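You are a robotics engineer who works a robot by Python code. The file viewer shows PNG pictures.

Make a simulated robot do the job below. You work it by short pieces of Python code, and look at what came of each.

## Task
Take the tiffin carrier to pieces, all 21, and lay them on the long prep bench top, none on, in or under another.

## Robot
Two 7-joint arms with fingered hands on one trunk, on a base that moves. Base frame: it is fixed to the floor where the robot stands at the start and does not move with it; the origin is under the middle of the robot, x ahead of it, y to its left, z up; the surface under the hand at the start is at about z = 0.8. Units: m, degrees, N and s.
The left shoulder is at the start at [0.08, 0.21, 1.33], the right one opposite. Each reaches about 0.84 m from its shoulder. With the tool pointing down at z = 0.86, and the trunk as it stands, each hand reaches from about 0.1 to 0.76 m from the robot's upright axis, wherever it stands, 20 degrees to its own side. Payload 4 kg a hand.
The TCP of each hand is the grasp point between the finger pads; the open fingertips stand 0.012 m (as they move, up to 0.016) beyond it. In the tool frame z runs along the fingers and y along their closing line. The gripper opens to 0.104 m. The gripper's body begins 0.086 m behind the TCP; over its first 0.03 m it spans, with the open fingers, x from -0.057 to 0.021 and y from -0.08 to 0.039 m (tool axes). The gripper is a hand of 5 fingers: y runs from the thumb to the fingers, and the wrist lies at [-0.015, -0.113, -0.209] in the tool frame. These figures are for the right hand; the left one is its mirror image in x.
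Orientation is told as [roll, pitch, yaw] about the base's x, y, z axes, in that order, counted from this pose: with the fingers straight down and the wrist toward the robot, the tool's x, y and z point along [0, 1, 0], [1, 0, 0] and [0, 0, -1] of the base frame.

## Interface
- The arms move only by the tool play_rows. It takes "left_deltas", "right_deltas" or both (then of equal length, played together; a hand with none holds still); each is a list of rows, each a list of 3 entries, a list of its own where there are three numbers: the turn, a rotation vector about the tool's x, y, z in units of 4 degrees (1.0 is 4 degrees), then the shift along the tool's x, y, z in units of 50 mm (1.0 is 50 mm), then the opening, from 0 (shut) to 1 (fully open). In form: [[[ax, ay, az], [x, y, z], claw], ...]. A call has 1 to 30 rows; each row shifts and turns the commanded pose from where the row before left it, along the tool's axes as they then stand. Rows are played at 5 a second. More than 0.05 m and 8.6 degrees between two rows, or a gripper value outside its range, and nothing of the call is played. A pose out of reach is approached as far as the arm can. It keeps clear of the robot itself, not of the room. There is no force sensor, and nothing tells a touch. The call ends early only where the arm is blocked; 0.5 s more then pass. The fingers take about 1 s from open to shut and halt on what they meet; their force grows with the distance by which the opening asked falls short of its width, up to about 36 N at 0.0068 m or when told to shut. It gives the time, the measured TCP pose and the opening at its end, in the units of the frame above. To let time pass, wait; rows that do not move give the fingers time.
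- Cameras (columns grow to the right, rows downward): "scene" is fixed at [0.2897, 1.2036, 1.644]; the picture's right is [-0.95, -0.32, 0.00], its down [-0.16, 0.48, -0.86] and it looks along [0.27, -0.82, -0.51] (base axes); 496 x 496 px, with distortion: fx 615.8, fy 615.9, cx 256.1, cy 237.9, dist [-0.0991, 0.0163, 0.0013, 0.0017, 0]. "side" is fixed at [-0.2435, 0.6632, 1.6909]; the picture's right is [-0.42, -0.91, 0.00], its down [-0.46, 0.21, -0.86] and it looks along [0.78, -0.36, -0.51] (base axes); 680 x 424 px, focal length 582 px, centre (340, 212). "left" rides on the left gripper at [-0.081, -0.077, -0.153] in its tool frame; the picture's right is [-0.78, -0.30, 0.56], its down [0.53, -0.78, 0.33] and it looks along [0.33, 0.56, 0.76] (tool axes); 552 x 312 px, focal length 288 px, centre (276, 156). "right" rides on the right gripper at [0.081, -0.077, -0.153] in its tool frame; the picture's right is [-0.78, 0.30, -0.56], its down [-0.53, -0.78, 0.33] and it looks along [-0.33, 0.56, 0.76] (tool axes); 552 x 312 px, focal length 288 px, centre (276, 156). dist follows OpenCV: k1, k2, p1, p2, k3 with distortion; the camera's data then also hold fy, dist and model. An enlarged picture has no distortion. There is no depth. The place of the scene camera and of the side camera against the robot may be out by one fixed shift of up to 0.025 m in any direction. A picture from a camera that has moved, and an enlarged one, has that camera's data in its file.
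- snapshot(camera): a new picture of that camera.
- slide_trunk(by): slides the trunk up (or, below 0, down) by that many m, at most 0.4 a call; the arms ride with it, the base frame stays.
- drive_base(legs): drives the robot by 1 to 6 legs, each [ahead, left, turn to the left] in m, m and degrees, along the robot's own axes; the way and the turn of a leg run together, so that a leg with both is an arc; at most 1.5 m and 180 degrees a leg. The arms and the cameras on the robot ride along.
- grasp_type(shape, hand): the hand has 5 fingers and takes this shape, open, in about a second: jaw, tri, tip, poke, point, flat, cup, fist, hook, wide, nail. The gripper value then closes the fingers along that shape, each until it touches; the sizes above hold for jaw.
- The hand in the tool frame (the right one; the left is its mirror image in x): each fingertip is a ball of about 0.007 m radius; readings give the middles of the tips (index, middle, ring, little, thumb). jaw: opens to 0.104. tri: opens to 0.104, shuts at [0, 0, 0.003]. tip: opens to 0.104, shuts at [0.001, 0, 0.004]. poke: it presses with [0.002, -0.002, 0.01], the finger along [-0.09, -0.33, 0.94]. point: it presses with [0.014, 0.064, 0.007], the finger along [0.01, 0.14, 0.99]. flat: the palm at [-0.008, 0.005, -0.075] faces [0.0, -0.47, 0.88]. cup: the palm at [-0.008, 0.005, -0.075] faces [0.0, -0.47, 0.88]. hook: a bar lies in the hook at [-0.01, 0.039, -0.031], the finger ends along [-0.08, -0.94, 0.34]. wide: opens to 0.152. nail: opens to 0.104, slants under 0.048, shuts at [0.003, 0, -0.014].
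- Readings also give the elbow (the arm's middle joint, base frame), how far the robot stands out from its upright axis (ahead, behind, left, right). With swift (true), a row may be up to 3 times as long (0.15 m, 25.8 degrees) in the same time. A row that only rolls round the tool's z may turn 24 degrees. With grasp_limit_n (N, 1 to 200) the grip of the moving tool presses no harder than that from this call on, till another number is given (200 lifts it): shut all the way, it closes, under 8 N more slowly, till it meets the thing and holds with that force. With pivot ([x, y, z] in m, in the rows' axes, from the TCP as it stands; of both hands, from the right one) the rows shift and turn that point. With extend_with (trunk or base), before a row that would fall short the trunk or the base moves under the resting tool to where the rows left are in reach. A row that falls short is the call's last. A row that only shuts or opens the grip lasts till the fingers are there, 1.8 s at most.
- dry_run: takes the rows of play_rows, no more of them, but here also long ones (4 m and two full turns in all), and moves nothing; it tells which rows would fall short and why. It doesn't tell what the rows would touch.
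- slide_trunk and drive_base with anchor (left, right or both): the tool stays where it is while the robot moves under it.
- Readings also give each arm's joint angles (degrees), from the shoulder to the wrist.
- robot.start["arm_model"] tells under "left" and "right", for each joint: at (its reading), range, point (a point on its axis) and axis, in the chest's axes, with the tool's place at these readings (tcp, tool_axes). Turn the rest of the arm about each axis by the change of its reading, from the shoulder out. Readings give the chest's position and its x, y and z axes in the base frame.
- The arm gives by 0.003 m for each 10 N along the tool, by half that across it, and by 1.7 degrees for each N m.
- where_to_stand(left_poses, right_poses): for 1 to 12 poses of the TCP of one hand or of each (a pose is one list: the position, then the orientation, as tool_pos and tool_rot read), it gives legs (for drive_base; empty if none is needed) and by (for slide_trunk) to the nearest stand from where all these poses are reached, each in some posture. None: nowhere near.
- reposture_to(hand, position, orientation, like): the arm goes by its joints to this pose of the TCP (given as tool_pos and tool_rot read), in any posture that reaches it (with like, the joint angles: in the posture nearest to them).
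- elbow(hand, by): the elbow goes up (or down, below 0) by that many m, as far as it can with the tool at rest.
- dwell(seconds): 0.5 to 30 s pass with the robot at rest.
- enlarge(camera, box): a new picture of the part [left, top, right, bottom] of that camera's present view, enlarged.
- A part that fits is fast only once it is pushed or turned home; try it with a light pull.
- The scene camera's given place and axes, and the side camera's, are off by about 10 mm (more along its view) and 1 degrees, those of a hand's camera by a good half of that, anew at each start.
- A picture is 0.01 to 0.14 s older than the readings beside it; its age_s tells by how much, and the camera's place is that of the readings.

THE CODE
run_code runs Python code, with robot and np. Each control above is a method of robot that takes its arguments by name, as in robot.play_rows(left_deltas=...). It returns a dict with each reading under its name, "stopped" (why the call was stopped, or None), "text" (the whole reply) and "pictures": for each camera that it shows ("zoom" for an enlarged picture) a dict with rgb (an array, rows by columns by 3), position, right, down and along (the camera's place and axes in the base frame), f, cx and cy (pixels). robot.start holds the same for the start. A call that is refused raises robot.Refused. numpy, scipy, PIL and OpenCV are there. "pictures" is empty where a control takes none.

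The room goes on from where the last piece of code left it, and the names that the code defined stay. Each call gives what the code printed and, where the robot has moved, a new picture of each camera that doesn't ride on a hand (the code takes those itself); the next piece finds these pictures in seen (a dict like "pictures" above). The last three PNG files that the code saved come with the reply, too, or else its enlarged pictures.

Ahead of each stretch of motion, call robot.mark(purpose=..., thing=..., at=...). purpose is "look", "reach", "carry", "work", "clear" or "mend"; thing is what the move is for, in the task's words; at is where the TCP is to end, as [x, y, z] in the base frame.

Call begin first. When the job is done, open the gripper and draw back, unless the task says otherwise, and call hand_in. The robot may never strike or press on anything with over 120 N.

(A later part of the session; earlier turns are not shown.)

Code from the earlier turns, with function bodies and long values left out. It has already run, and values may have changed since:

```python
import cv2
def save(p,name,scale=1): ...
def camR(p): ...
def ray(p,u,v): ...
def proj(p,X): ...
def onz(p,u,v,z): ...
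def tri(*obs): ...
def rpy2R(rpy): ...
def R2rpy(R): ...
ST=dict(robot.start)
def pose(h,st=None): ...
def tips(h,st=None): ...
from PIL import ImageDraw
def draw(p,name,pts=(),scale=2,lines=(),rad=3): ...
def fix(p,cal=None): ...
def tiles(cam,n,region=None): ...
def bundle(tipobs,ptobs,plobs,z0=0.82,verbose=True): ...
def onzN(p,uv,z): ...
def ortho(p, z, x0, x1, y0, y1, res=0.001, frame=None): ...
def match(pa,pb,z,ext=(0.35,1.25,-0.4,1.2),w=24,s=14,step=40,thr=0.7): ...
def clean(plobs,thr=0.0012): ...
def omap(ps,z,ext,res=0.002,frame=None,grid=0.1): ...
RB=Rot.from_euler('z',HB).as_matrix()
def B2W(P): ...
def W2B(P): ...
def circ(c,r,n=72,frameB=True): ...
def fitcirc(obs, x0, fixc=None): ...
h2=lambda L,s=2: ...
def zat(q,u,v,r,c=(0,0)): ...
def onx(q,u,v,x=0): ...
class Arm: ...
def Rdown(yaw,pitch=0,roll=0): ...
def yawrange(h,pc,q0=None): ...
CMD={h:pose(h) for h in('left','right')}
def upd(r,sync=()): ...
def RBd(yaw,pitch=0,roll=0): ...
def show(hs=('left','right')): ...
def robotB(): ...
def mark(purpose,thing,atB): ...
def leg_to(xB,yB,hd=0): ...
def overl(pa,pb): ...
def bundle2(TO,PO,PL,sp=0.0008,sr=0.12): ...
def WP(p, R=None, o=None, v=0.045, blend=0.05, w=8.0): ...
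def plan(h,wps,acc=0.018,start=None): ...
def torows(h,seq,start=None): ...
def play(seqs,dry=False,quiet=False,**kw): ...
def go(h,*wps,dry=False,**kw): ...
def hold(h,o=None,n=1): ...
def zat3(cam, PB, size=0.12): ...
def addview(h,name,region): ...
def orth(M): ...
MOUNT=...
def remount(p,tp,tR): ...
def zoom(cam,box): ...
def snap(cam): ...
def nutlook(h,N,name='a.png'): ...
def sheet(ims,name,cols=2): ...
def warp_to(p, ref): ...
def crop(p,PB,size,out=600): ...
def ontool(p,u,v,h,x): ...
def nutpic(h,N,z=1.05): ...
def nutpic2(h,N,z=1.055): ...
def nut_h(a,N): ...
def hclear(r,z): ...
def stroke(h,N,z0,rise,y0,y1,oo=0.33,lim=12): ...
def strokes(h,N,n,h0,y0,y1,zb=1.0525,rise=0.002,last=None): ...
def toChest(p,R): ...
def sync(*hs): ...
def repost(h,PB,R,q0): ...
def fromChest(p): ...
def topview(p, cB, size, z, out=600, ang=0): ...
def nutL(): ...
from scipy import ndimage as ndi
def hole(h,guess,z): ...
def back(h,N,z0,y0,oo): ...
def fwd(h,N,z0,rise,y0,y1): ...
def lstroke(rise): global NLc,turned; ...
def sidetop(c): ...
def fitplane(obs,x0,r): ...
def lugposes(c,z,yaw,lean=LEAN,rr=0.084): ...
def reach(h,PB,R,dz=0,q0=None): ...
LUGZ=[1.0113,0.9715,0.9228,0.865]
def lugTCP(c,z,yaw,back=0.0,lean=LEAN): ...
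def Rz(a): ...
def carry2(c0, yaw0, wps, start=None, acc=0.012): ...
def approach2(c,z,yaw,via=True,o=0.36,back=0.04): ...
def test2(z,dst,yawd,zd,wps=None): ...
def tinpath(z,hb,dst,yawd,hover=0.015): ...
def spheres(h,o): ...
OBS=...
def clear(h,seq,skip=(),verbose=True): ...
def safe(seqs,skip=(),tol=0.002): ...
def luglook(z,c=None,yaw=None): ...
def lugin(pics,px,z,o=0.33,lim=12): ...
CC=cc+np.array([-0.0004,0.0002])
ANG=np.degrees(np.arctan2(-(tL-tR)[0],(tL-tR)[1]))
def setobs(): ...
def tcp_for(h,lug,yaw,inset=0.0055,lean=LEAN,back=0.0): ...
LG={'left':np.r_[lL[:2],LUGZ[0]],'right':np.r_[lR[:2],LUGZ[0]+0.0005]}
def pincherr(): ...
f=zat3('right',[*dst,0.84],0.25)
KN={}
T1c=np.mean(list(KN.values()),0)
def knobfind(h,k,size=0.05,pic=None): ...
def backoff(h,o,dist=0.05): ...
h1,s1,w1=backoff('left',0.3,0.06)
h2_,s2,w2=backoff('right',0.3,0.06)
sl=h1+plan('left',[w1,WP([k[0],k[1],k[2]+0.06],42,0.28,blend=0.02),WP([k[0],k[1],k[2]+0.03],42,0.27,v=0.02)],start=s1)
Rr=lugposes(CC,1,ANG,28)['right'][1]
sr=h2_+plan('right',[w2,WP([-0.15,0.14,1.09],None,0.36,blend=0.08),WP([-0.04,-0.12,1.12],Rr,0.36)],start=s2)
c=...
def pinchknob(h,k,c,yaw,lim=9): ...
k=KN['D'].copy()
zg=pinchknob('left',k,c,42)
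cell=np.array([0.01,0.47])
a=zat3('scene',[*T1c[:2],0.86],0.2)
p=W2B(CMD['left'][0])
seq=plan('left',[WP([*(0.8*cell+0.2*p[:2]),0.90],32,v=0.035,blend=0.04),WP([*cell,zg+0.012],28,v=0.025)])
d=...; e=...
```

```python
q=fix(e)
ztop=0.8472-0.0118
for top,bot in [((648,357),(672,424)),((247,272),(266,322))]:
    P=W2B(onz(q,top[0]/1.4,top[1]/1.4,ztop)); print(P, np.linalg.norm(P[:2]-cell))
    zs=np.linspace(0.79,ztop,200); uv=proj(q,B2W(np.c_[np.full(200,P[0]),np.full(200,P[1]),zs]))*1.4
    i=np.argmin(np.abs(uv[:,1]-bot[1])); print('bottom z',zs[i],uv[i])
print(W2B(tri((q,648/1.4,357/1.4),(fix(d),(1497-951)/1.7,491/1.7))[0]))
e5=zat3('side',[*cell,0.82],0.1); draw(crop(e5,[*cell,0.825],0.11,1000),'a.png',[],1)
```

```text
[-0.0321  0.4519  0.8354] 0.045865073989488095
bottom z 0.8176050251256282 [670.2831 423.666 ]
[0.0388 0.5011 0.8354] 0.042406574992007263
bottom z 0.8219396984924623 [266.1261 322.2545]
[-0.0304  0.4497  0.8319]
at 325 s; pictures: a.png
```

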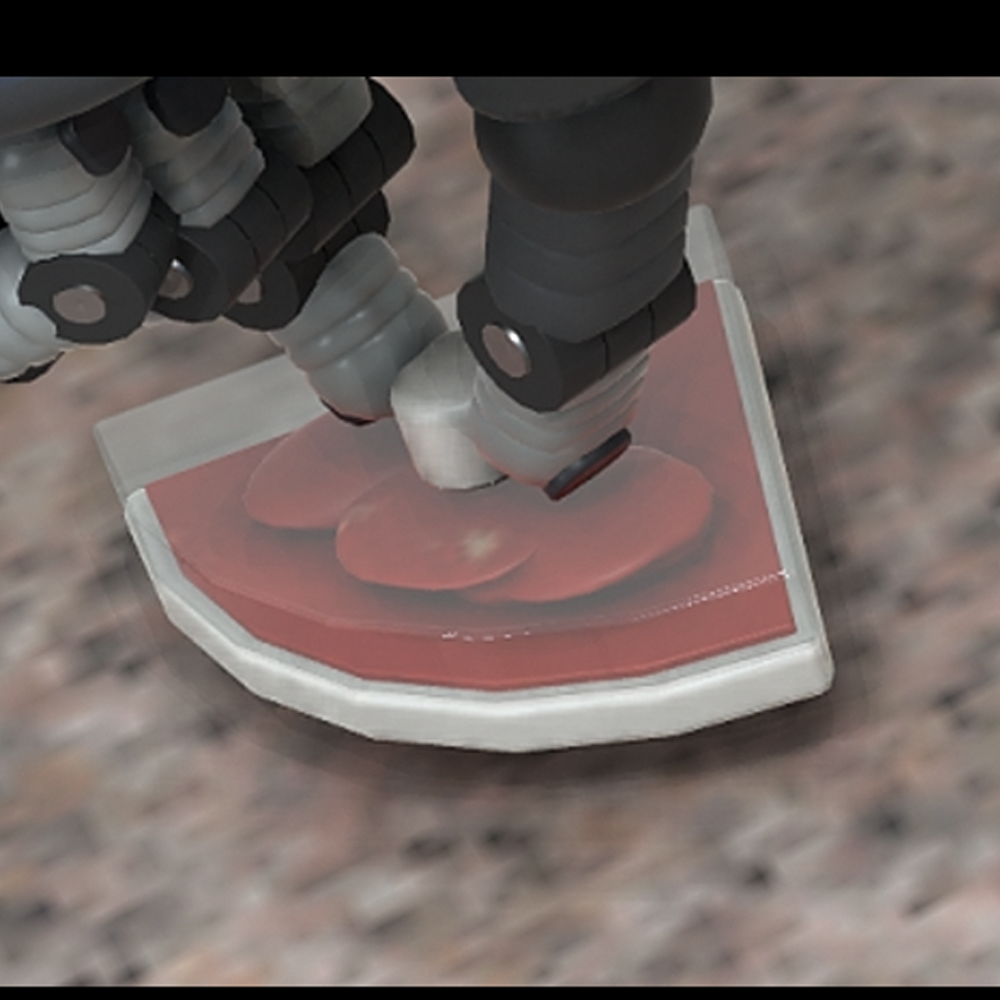

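```python
def setdown(h,z,v=0.005):
    p=CMD[h][0].copy(); dz=z-pose(h)[0][2]; p[2]+=dz
    play({h:plan(h,[WP(W2B(p),None,v=v)])},quiet=True); print('set down at',W2B(pose(h)[0]))
setdown('left',0.8305)
e5=zat3('side',[*cell,0.82],0.1); i1=draw(crop(e5,[*cell,0.815],0.11,500),None,[],1)
TUBS=[cell.copy()]; OBS['tub0']=(*cell,0.045,0.831)
def toknob(h,k,yaw,first=True,zup=0.045,via=None):
    p,R=CMD[h]; pB=W2B(p); zt=max(k[2],pB[2])+zup
    wps=[WP([pB[0],pB[1],zt],None,0.28,v=0.03,blend=0.02)]+([via] if via else [])+[WP([k[0],k[1],zt+0.01],yaw,0.28,blend=0.025),WP([k[0],k[1],k[2]+0.028],yaw,0.27,v=0.02)]
    seq=hold(h,0.27)+plan(h,wps,start=(p,R,0.27))
    clear(h,seq[3:])
    if not safe({h:seq[3:]} if False else {h:seq},skip=tuple(n for n in OBS if n.startswith('tub'))+('table',)): raise RuntimeError('not safe')
    play({h:seq},quiet=True); show([h])
    c,r,T=knobfind(h,k); print('knob',c,round(r,4),np.round((c-k[:2])*1000,1)); return c,r,T
k=KN['A'].copy(); k[2]=T1c[2]
mark('reach','quarter tub of the top tin',k)
c,r,T=toknob('left',k,40)
e6=zat3('side',[*cell,0.82],0.1)
sheet([i1,draw(crop(e6,[*cell,0.815],0.11,500),None,[],1),T],'a.png',3)
```

```text
set down at [0.01   0.4705 0.8308]
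left near: {'tin1': (0.0106, 6, 0)}
left near: {'tin1': (0.0106, 9, 0)}
left B [-0.1715  0.3072  0.8631] rpy [ 0.   0.  40.1] w 0.0316 err mm [-1.3  0.1 -3.5] deg [0.  0.  0.1] q [68.3, -7.7, -53.7, 98.2, -23.1, -60.2, 28.8]
knob [-0.1714  0.3071] 0.0058 [-1.2  0.1]
at 330 s; pictures: scene, side, a.png
```

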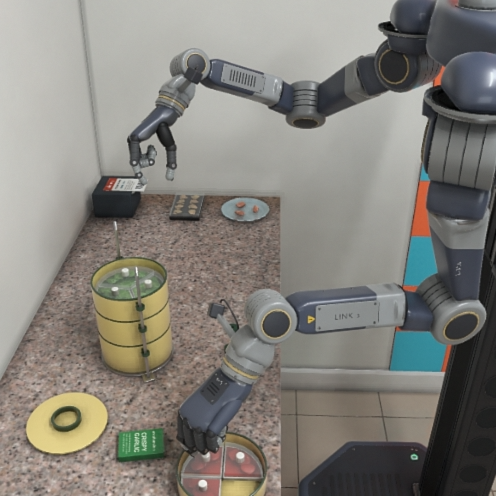

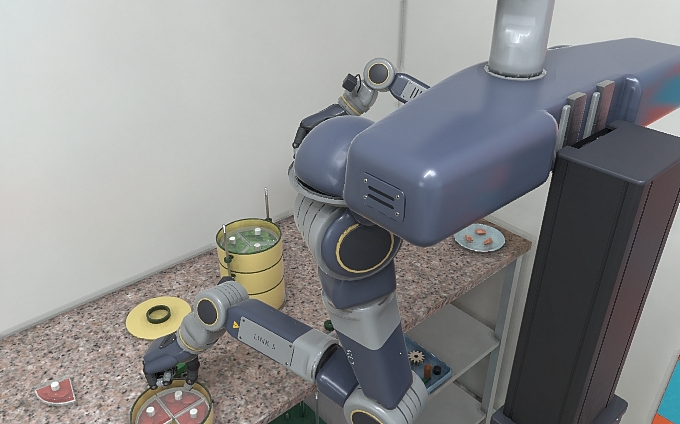

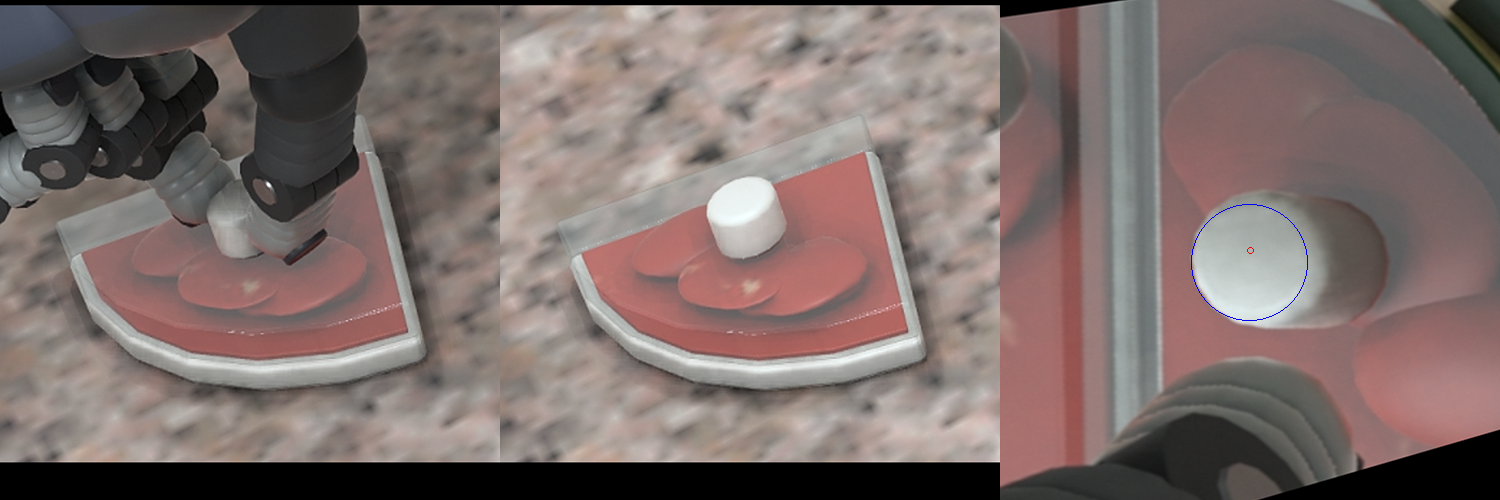

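```python
_kf=knobfind
def knobfind(h,k,size=0.05,pic=None):
    c,r,T=_kf(h,k,size,pic); cam=W2B(pose(h)[0]+pose(h)[1]@MOUNT[h][0])[:2]-k[:2]; cam/=np.linalg.norm(cam)
    return c+cam*max(0,0.0067-r),r,T
def movetub(h,k,c,yaw,cell,yawp,rim,thing,floor=0.0075,lim=10):
    zg=pinchknob(h,k,c,yaw,lim); zd=zg-floor
    mark('carry',thing,[*cell,zd])
    p=W2B(CMD[h][0]); zt=rim+0.014+(zd-0.8)
    zt=max(zt,0.85+(zd-0.8)+0.012)
    dirn=(cell-p[:2]); L=np.linalg.norm(dirn); dirn/=L
    wps=[WP([p[0],p[1],zt],None,v=0.018,blend=0.008),WP([*(cell-0.0*dirn),zt+0.003],yawp,v=0.035,blend=0.025),WP([*cell,zd+0.004],yawp,v=0.018)]
    seq=hold(h)+plan(h,wps)
    if not safe({h:seq},skip=('table',)+tuple(n for n in OBS if n.startswith('tin') and np.hypot(OBS[n][0]-p[0],OBS[n][1]-p[1])<0.06)): raise RuntimeError('not safe')
    play({h:seq},quiet=True); print('width',ST[h+'_grip_width'])
    if ST[h+'_grip_width']<0.006: raise RuntimeError('lost it')
    setdown(h,zd); TUBS.append(np.array(cell)); OBS['tub%d'%(len(TUBS)-1)]=(*cell,0.045,zd+0.001)
    d=zat3(h,[*cell,0.82],0.2); return draw(fix(d),None,[],1.2)
c=c+np.array([0,-0.0009])
i1=movetub('left',k,c,40,np.array([0.028,0.365]),20,0.845,'quarter tub of the top tin')
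k=KN['C'].copy(); k[2]=T1c[2]
mark('reach','quarter tub of the top tin',k)
c,r,T=toknob('left',k,-36)
sheet([i1,T],'a.png')
```

```text
before closing, knob from pinch mm [-0.2  0.3  0.2]
width 0.0113 [-0.0003, 0.0106, 0.0031] [-0.0001, -0.0122, 0.0024]
left near: {}
width 0.0098
set down at [0.029  0.3647 0.8376]
left near: {'tin1': (0.0106, 7, 0)}
left near: {'tin1': (0.0106, 10, 0)}
left B [-0.1716  0.3628  0.8679] rpy [ -0.    0.4 -35.9] w 0.0278 err mm [-0.4  0.8  1.3] deg [0.2 0.3 0. ] q [89.7, 28.7, -72.3, 79.9, 59.0, -69.7, -62.0]
knob [-0.1728  0.3626] 0.0068 [-1.5  0.5]
at 341 s; pictures: scene, side, a.png
```

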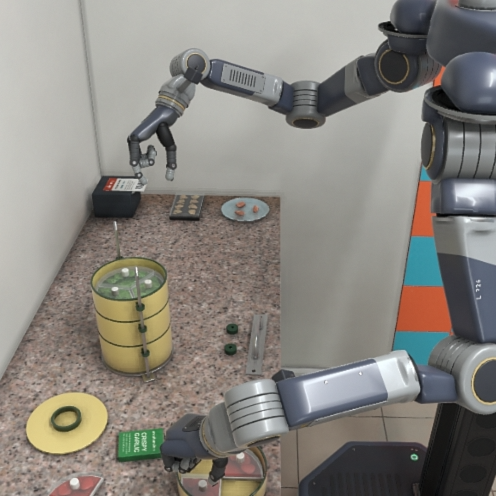

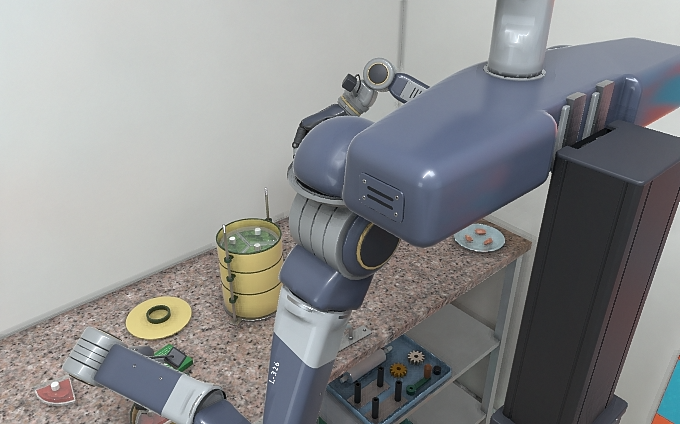

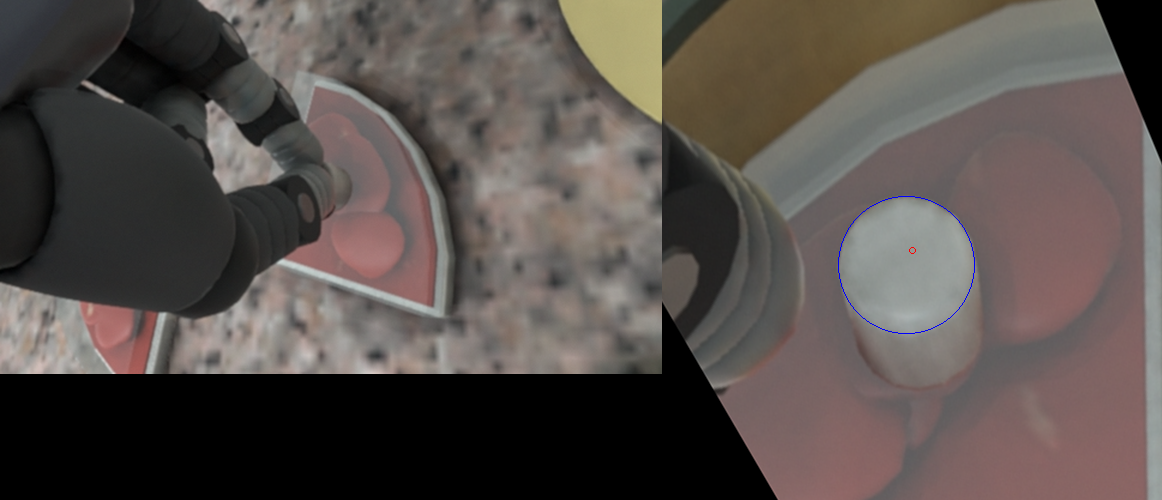

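```python
def gripview(h,size=0.06,out=470):
    d=zat3(h,W2B(pose(h)[0]),size*1.8); return draw(crop(d,W2B(pose(h)[0]),size,out),None,[pose(h)[0]],1)
e6=zat3('side',[0.028,0.365,0.82],0.1); a6=zat3('scene',[0.028,0.365,0.82],0.12)
zg=pinchknob('left',k,c,-36,10); show(['left']); g1=gripview('left')
mark('carry','quarter tub of the top tin',[-0.085,0.485,0.831])
p=W2B(CMD['left'][0]); go('left',WP([p[0],p[1],0.893],None,v=0.018)); g2=gripview('left'); print(ST['left_fingertips'][0],ST['left_fingertips'][4])
sheet([g1,g2,draw(fix(a6),None,[],0.95)],'a.png',3)
```

```text
before closing, knob from pinch mm [ 0.4 -0.9 -0.9]
width 0.009 [-0.0004, 0.0099, 0.005] [0.0003, -0.0122, 0.0029]
left B [-0.1705  0.3626  0.8391] rpy [ -0.1  -0.3 -35.8] w 0.009 err mm [ 2.1 -0.4  0.5] deg [-0.3 -0.2  0.1] q [88.9, 26.9, -72.0, 74.8, 59.7, -66.2, -66.7]
4 rows, t 344.3
left B [-0.1726  0.3615  0.8924] rpy [ -0.1  -0.4 -35.9] w 0.0092 err mm [-0.  -1.5 -0.6] deg [-0.3 -0.3  0. ] q [90.5, 29.8, -71.9, 83.8, 59.8, -72.5, -59.3]
[-0.0004, 0.0099, 0.005] [0.0003, -0.0122, 0.0029]
at 344 s; pictures: scene, side, a.png
```

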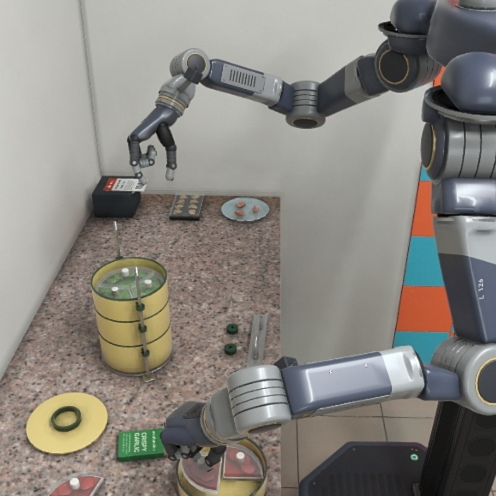

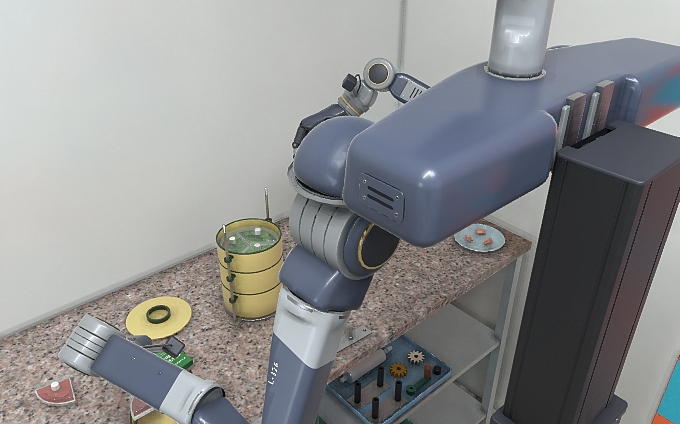

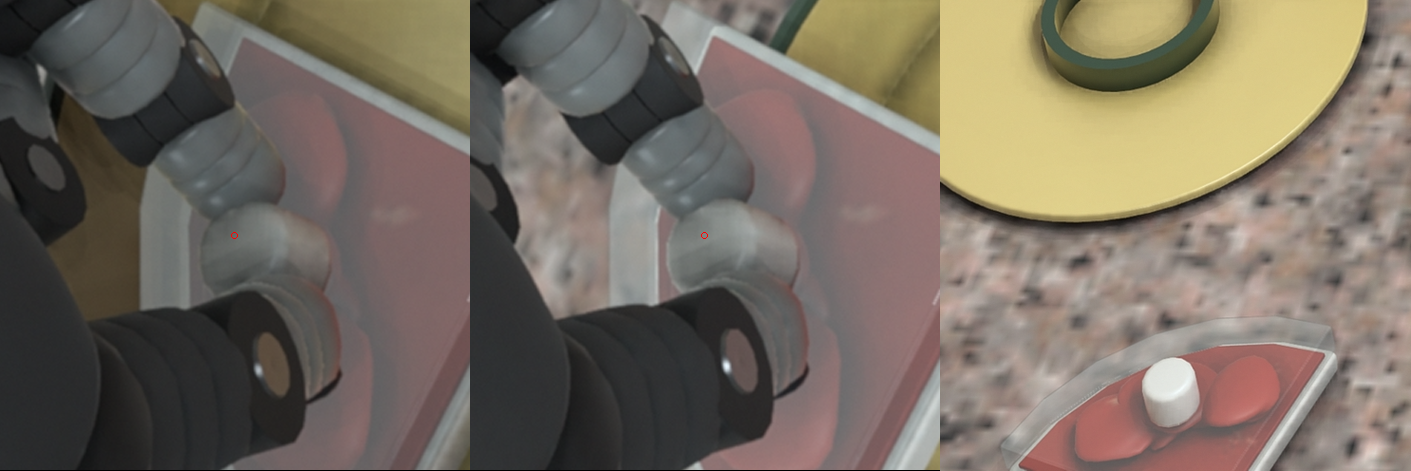

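```python
cell=np.array([-0.088,0.49]); zd=zg-0.0078
seq=plan('left',[WP([*cell,0.895],5,v=0.035,blend=0.025),WP([*cell,zd+0.004],10,v=0.018)])
if safe({'left':seq},skip=('table',)):
    play({'left':seq}); g1=gripview('left'); print(zd,ST['chest position'])
    setdown('left',zd); show(['left']); g2=gripview('left')
    e6=zat3('side',[*cell,0.82],0.1)
    sheet([g1,g2,draw(crop(e6,[*cell,0.815],0.11,470),None,[],1)],'a.png',3)
```

```text
left near: {}
9 rows, t 346.6
left B [-0.0869  0.4888  0.8347] rpy [-0.3 -0.3 10. ] w 0.0092 err mm [ 1.1 -1.2 -0.6] deg [-0.2 -0.3  0. ] q [69.8, 36.2, -57.9, 56.7, 43.1, -43.8, -19.9]
0.8312999999999999 [0.2411, 0.1964, 1.3312]
set down at [-0.0871  0.4877  0.8318]
left B [-0.0871  0.4877  0.8318] rpy [-0.3 -0.3 10. ] w 0.0092 err mm [ 0.9 -2.3 -0.1] deg [-0.2 -0.3  0. ] q [69.6, 36.2, -57.8, 56.0, 43.4, -43.3, -20.3]
at 347 s; pictures: scene, side, a.png
```

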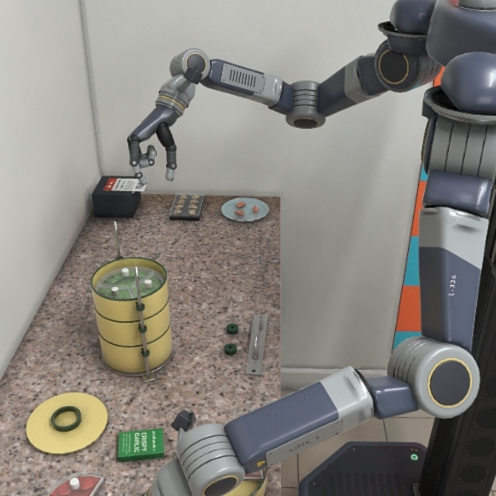

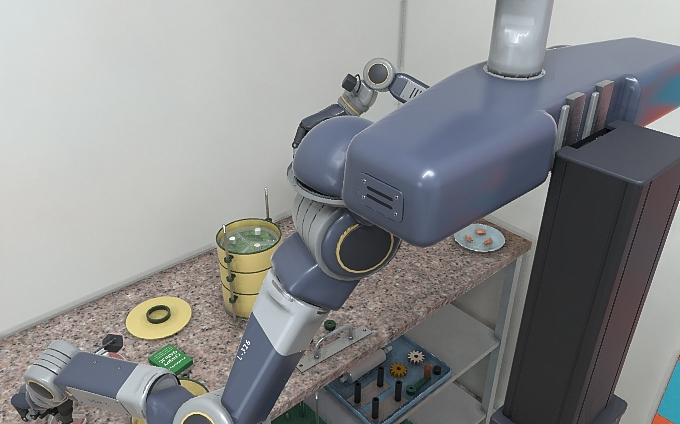

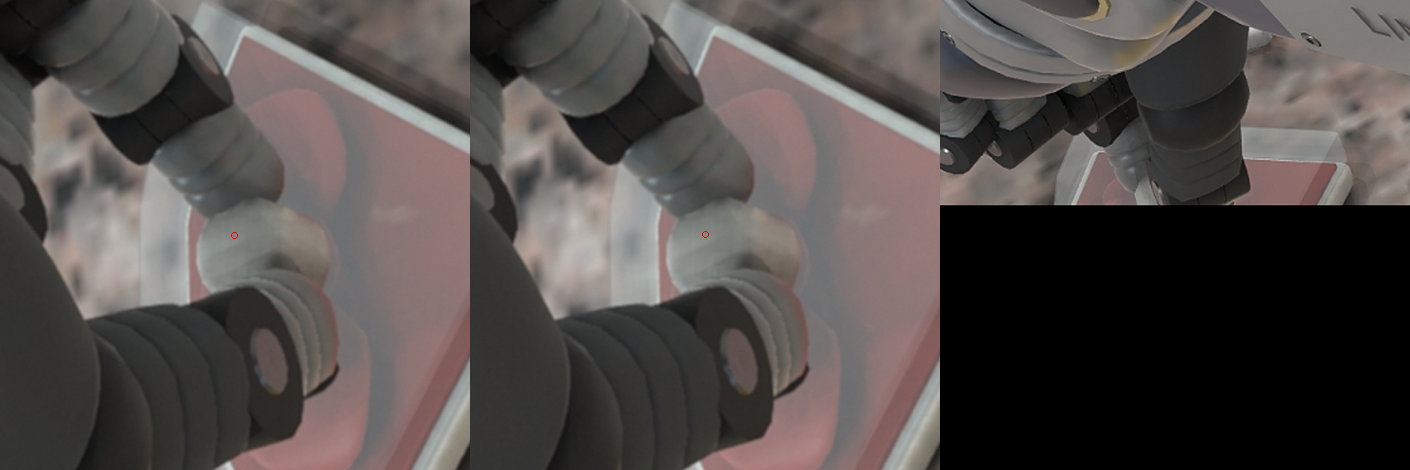

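```python
TUBS.append(cell.copy()); OBS['tub2']=(*cell,0.045,0.832)
def setdown(h,z,v=0.005):
    for it in range(2):
        z0=pose(h)[0][2]
        if z0-z<(0.0008 if it==0 else 0.002): break
        p=CMD[h][0].copy(); p[2]+=z-z0
        play({h:plan(h,[WP(W2B(p),None,v=v)])},quiet=True); print('set down from %.4f to'%z0,W2B(pose(h)[0]),'aim %.4f'%z)
k=KN['B'].copy(); k[2]=T1c[2]
mark('reach','quarter tub of the top tin',k)
c,r,T=toknob('left',k,-38)
assert np.linalg.norm(c-k[:2])<0.006 and 0.005<r<0.0075
i1=movetub('left',k,c,-38,np.array([-0.072,0.385]),0,0.845,'quarter tub of the top tin')
a2=zat3('scene',[*CC,0.975],0.17); e2=zat3('side',[*CC,0.975],0.22)
sheet([i1,T,draw(fix(a2),None,[],1.8),draw(fix(e2),None,[],1.45)],'a.png')
```

```text
left near: {'tin1': (0.0106, 6, 0)}
left near: {'soup': (0.0141, 0, 6), 'tin1': (0.0106, 9, 0)}
left B [-0.2239  0.3037  0.8683] rpy [  0.3  -0.4 -37.8] w 0.0272 err mm [ 1.5 -2.2  1.7] deg [-0.  -0.5  0.2] q [95.4, 0.7, -56.6, 95.0, 36.9, -86.0, -76.4]
knob [-0.2274  0.3075] 0.0063 [-2.   1.6]
before closing, knob from pinch mm [-0.2  1.2 -0.6]
width 0.0072 [-0.0011, 0.01, 0.0043] [-0.0005, -0.0133, 0.0028]
left near: {}
width 0.0063
set down from 0.8336 to [-0.0718  0.3838  0.8322] aim 0.8312
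at 357 s; pictures: scene, side, a.png
```

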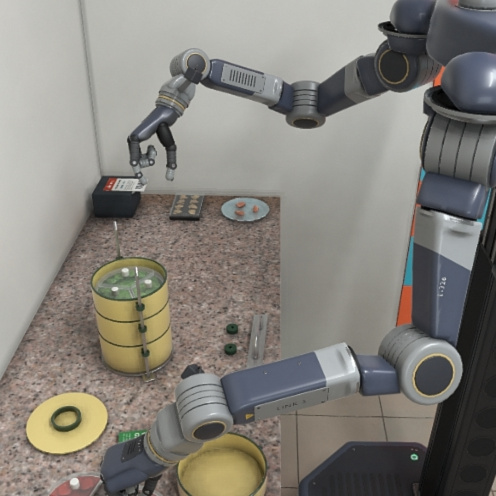

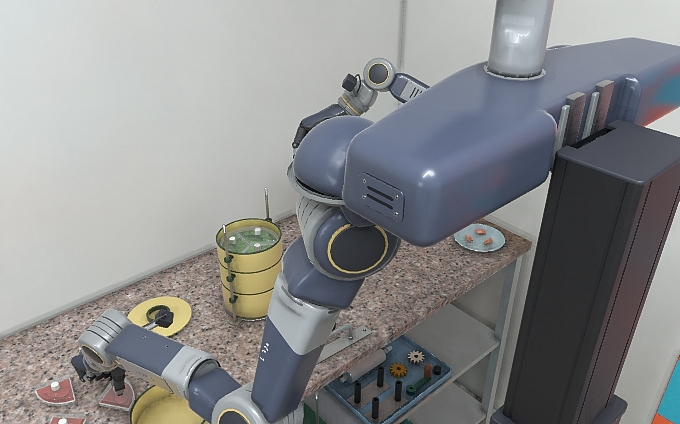

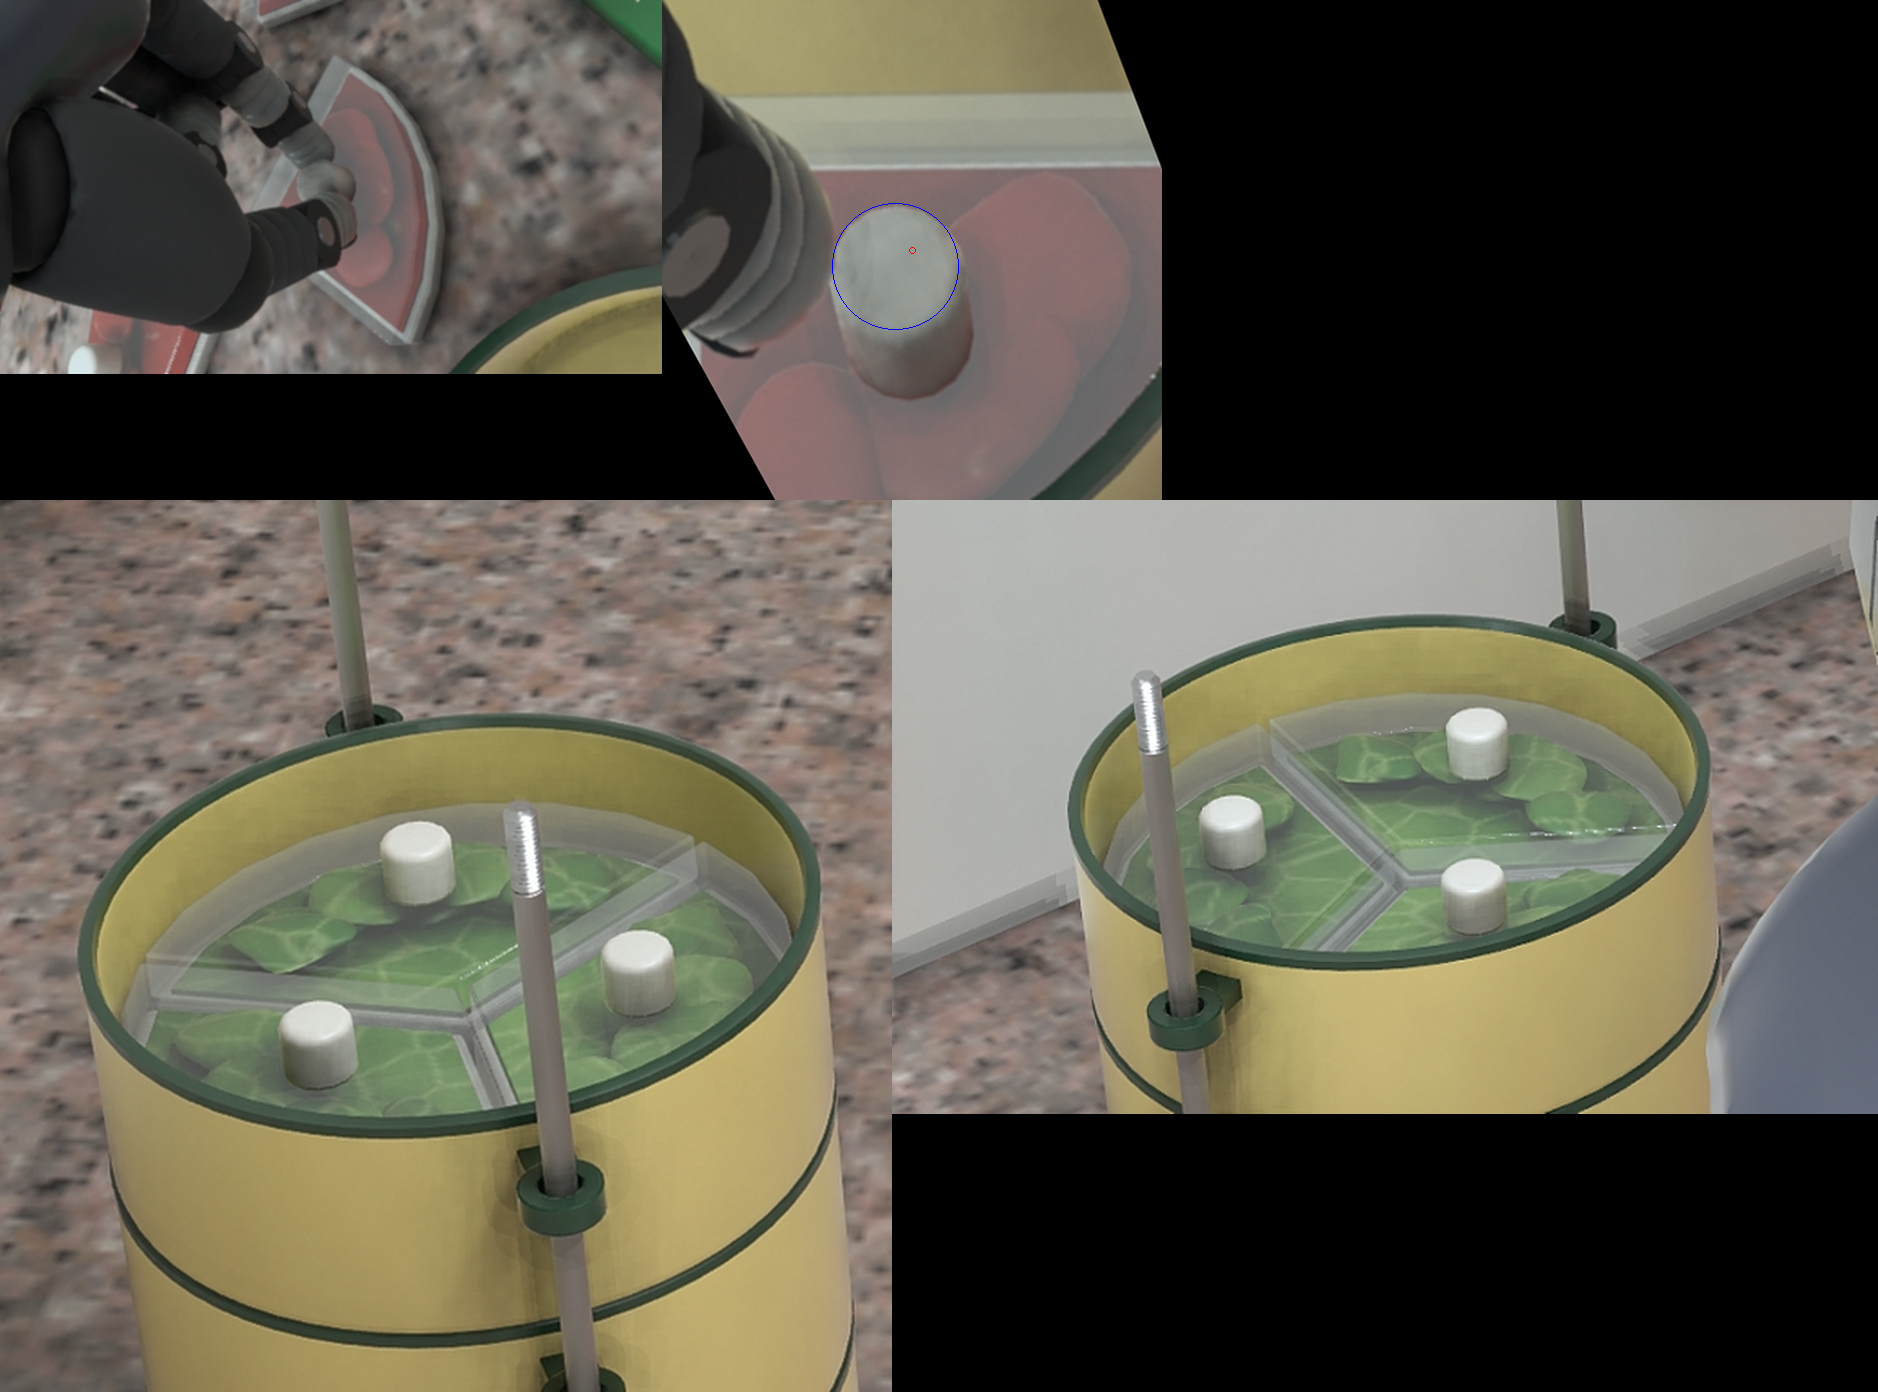

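```python
T2=lambda ps,pe: W2B(tri((fix(a2),ps[0]/1.8,ps[1]/1.8),(fix(e2),pe[0]/1.45,pe[1]/1.45))[0])
lL=T2((561,683),(294,508)); lR=T2((363,218),(691,126)); print(lL,lR,np.linalg.norm(lL-lR))
K2=[T2((416,339),(585,223)),T2((317,520),(340,312)),T2((638,448),(581,376))]; print(K2)
rodL=T2((520,307),(254,176)); print(rodL)
CC=((lL+lR)/2)[:2]; ANG=np.degrees(np.arctan2(-(lL-lR)[0],(lL-lR)[1])); print(CC,ANG); rodR=np.r_[2*CC-rodL[:2],1.058]; setobs()
LEAN=28
def tolugs(z,pre):
    global LG
    LG={'left':np.r_[lL[:2],z],'right':np.r_[lR[:2],z]}; seqs={}
    for h in LG:
        p1,R=tcp_for(h,LG[h],ANG,0.0,LEAN,0.11); p2,_=tcp_for(h,LG[h],ANG,0.004,LEAN,0.03)
        first,w=pre.get(h,([],[])); st=first[-1] if first else None
        seqs[h]=list(first)+plan(h,w+[WP(p1,R,0.34,blend=0.04),WP(p2,R,0.32,v=0.025)],start=st)
    return seqs
pB=W2B(CMD['left'][0])
seqs=tolugs(LUGZ[1],{'left':(hold('left',0.27),[WP([pB[0],pB[1],0.89],None,0.3,v=0.03,blend=0.03)])})
mark('reach','second tin of the tiffin carrier',tcp_for('right',LG['right'],ANG,lean=LEAN)[0])
clear('left',seqs['left'][4:])
if safe(seqs,skip=('tub3',)):
    play(seqs); pics,ims=luglook(LUGZ[1]); sheet(ims,'a.png')
```

```text
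[-0.04    0.103   0.9747] [ 0.0306 -0.05    0.9754] 0.16850025274510397
[array([ 0.0101, -0.0058,  0.9762]), array([0.0156, 0.0561, 0.9762]), array([-0.041 ,  0.0304,  0.9764])]
[-0.0403  0.1034  1.0576]
[-0.0047  0.0265] 24.78269267406131
left near: {}
left near: {}
right near: {}
13 rows, t 360.3
left B [-0.0468  0.1127  1.0001] rpy [-27.9   0.2  24.3] w 0.0322 err mm [-1.5 -1.6 -0.1] deg [ 0.   0.2 -0.4] q [32.4, 21.8, -49.4, 98.9, 6.9, -68.6, 55.6]
right B [ 0.034  -0.0615  0.9983] rpy [28.1  0.1 24.7] w 0.032 err mm [-1.8 -0.3 -1.9] deg [ 0.   0.1 -0.1] q [23.3, 57.5, -59.4, 52.4, 77.7, -55.9, -5.2]
at 360 s; pictures: scene, side, a.png
```

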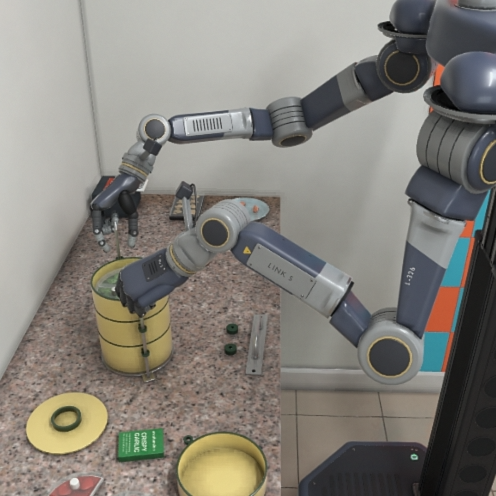

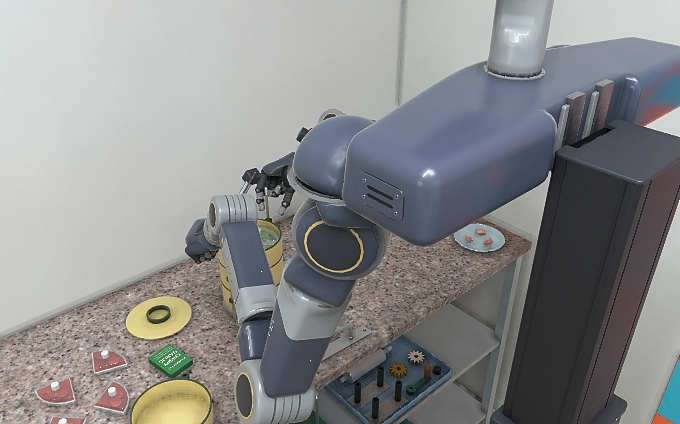

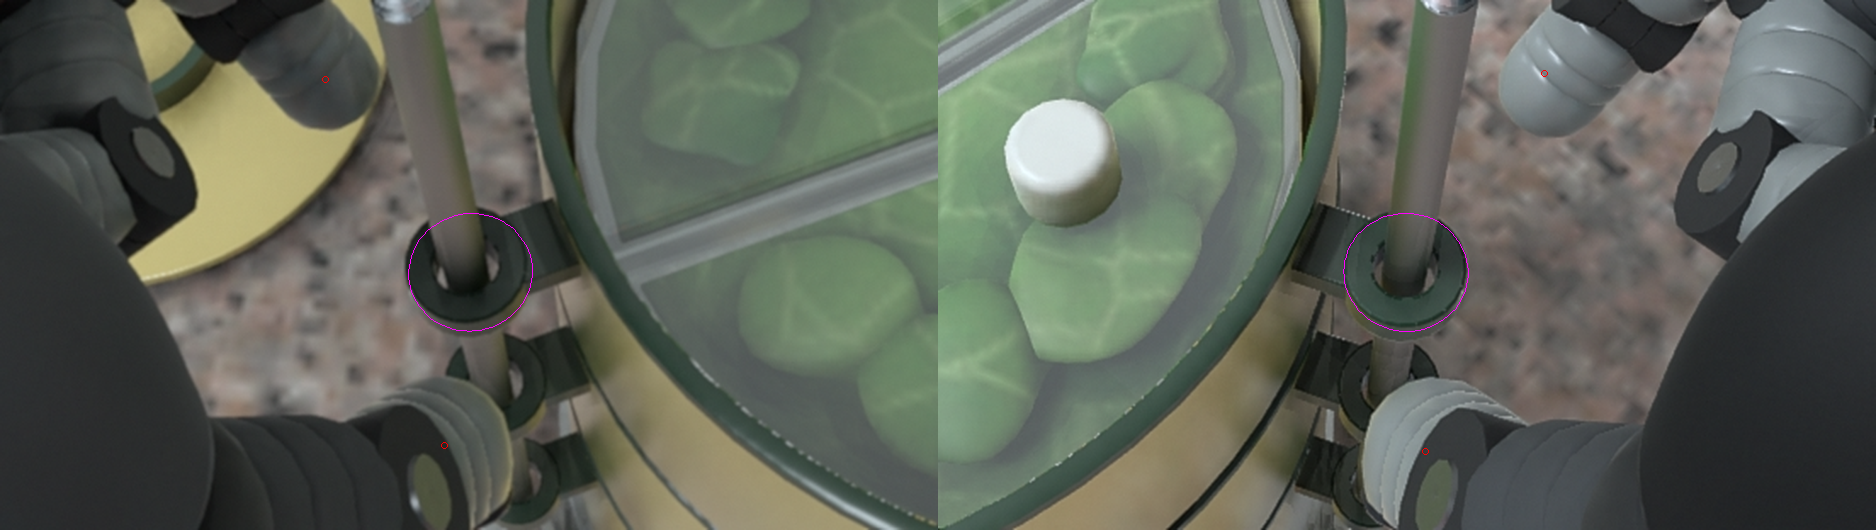

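```python
import inspect
sync('left','right')
seqs={}
for h in('left','right'):
    p,R=tcp_for(h,LG[h],ANG,0.0055,LEAN)
    print(h,p,W2B(CMD[h][0]))
    seqs[h]=plan(h,[WP(p,R,0.25,v=0.012)])
    print(len(seqs[h]))
play(seqs,dry=True)
```

```text
left [-0.0387  0.1001  0.9737] [-0.0468  0.1127  1.0001]
3
right [ 0.0292 -0.047   0.9737] [ 0.034  -0.0615  0.9983]
3
3 rows; every row is in reach
left fingertips at the last pose, as now bent (base frame): [[0.768, 0.471, 0.969], [0.727, 0.477, 1.01], [0.711, 0.488, 1.009], [0.702, 0.497, 1.01], [0.731, 0.439, 0.97]]
right fingertips at the last pose, as now bent (base frame): [[0.875, 0.351, 0.972], [0.875, 0.308, 1.013], [0.885, 0.292, 1.012], [0.892, 0.283, 1.011], [0.839, 0.318, 0.972]]
at 360 s; pictures: scene, side
```

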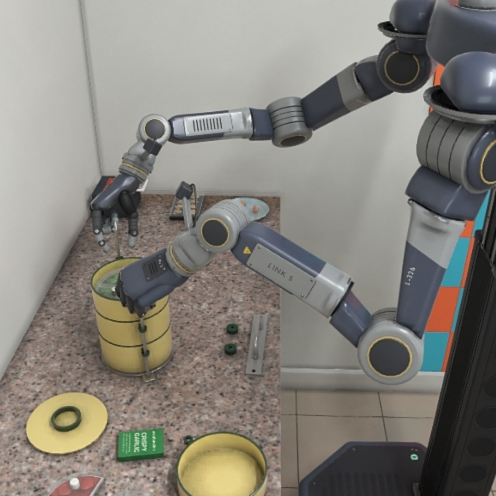

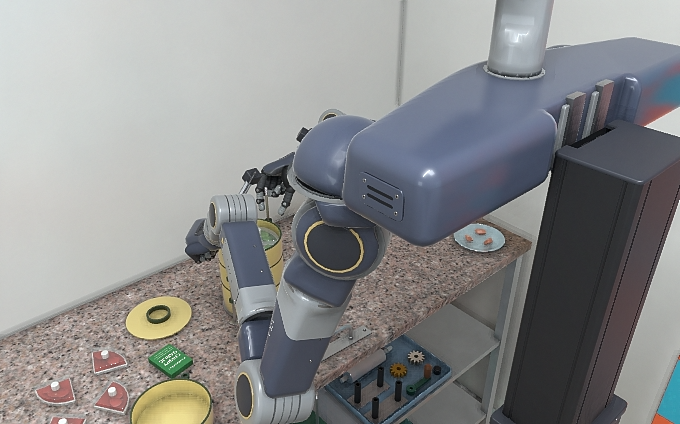

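```python
mark('reach','second tin',LG['left'])
play(seqs)
pincherr()
pics,ims=luglook(LUGZ[1]); sheet(ims,'a.png',2)
```

```text
3 rows, t 361.4
left B [-0.0378  0.1     0.9722] rpy [-28.   -0.1  24.8] w 0.0277 err mm [ 1.  -0.2 -1.5] deg [ 0.  -0.1  0.1] q [30.1, 20.6, -49.8, 94.0, 3.7, -63.2, 58.3]
right B [ 0.0297 -0.0467  0.9733] rpy [27.9 -0.4 24.9] w 0.027 err mm [ 0.4  0.3 -0.4] deg [ 0.1 -0.4  0.1] q [21.3, 55.0, -59.5, 50.8, 76.7, -52.6, -6.4]
left across 0.0 outward -5.7 up -3.0 w 0.0277
right across -0.1 outward -4.9 up -1.6 w 0.027
at 361 s; pictures: scene, side, a.png
```

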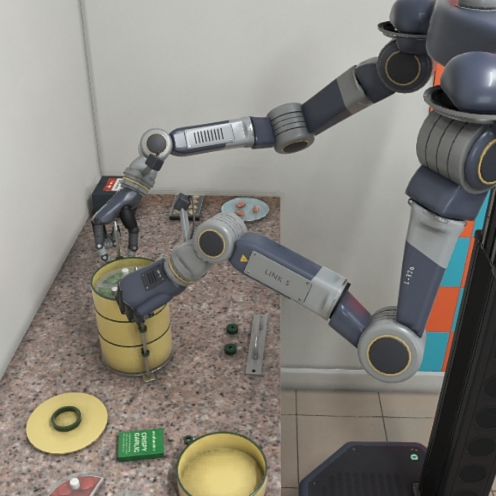

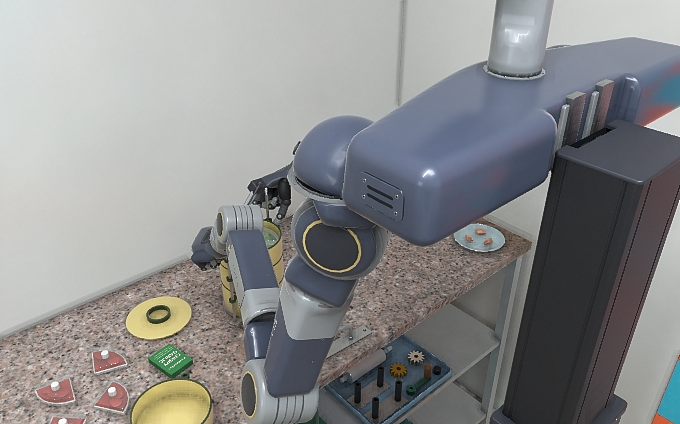

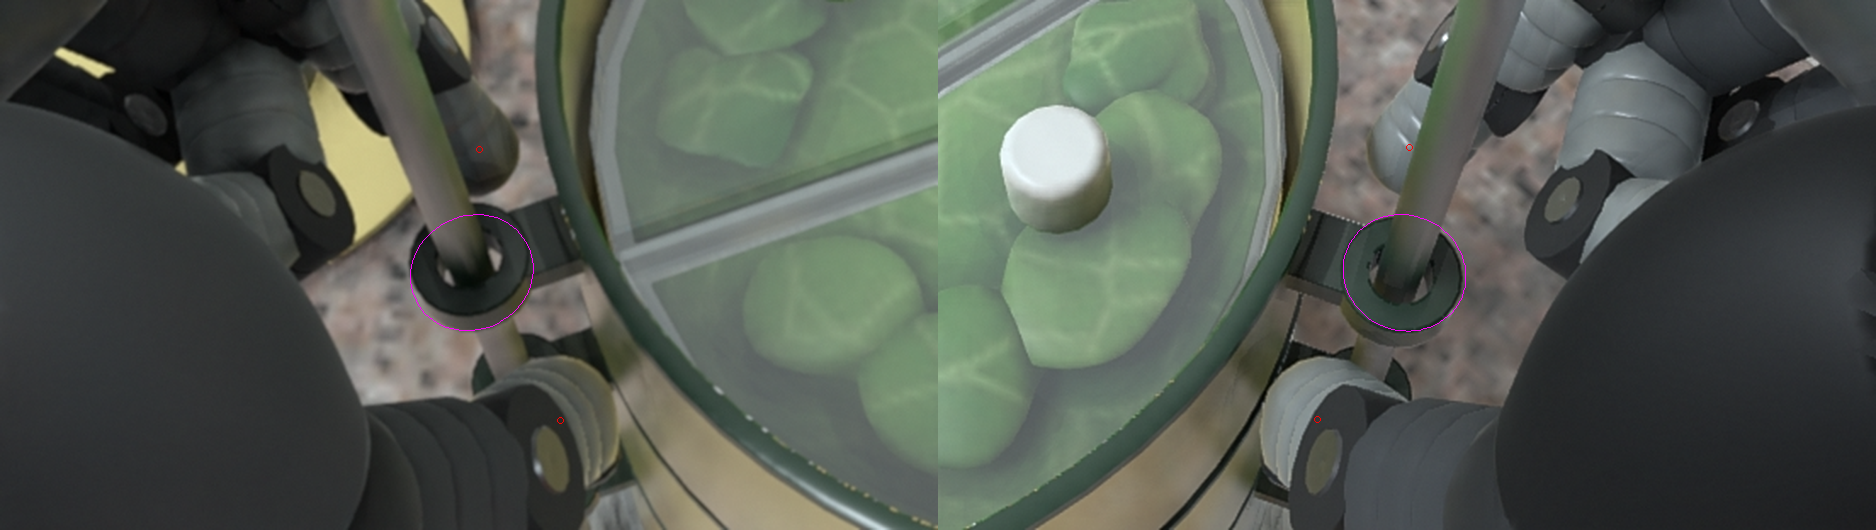

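```python
ey=np.array([-np.sin(np.radians(ANG)),np.cos(np.radians(ANG)),0])
seqs={}
for h,s,di,dz in(('left',1,0.0007,0.0012),('right',-1,0.0013,0.0)):
    p,R=CMD[h]; p2=p+RB@(-s*di*ey+[0,0,dz])
    seqs[h]=[(p2,R,0.2),(p2,R,0.0)]
play(seqs,grasp_limit_n=12)
pincherr()
pics,ims=luglook(LUGZ[1]); sheet(ims,'a.png',2)
```

```text
2 rows, t 363.3
left B [-0.0385  0.1002  0.9732] rpy [-28.   -0.1  24.8] w 0.0116 err mm [-0.1  0.7 -1.7] deg [ 0.  -0.1  0.1] q [29.8, 20.9, -49.8, 93.9, 3.8, -63.3, 58.5]
right B [ 0.0304 -0.0448  0.974 ] rpy [27.9 -0.4 24.9] w 0.0066 err mm [1.8 1.1 0.3] deg [ 0.1 -0.4  0.1] q [21.3, 54.9, -59.6, 51.2, 76.5, -52.5, -6.0]
left across -0.7 outward -5.5 up 0.0 w 0.0116
right across 0.7 outward -7.0 up -0.1 w 0.0066
at 363 s; pictures: scene, side, a.png
```

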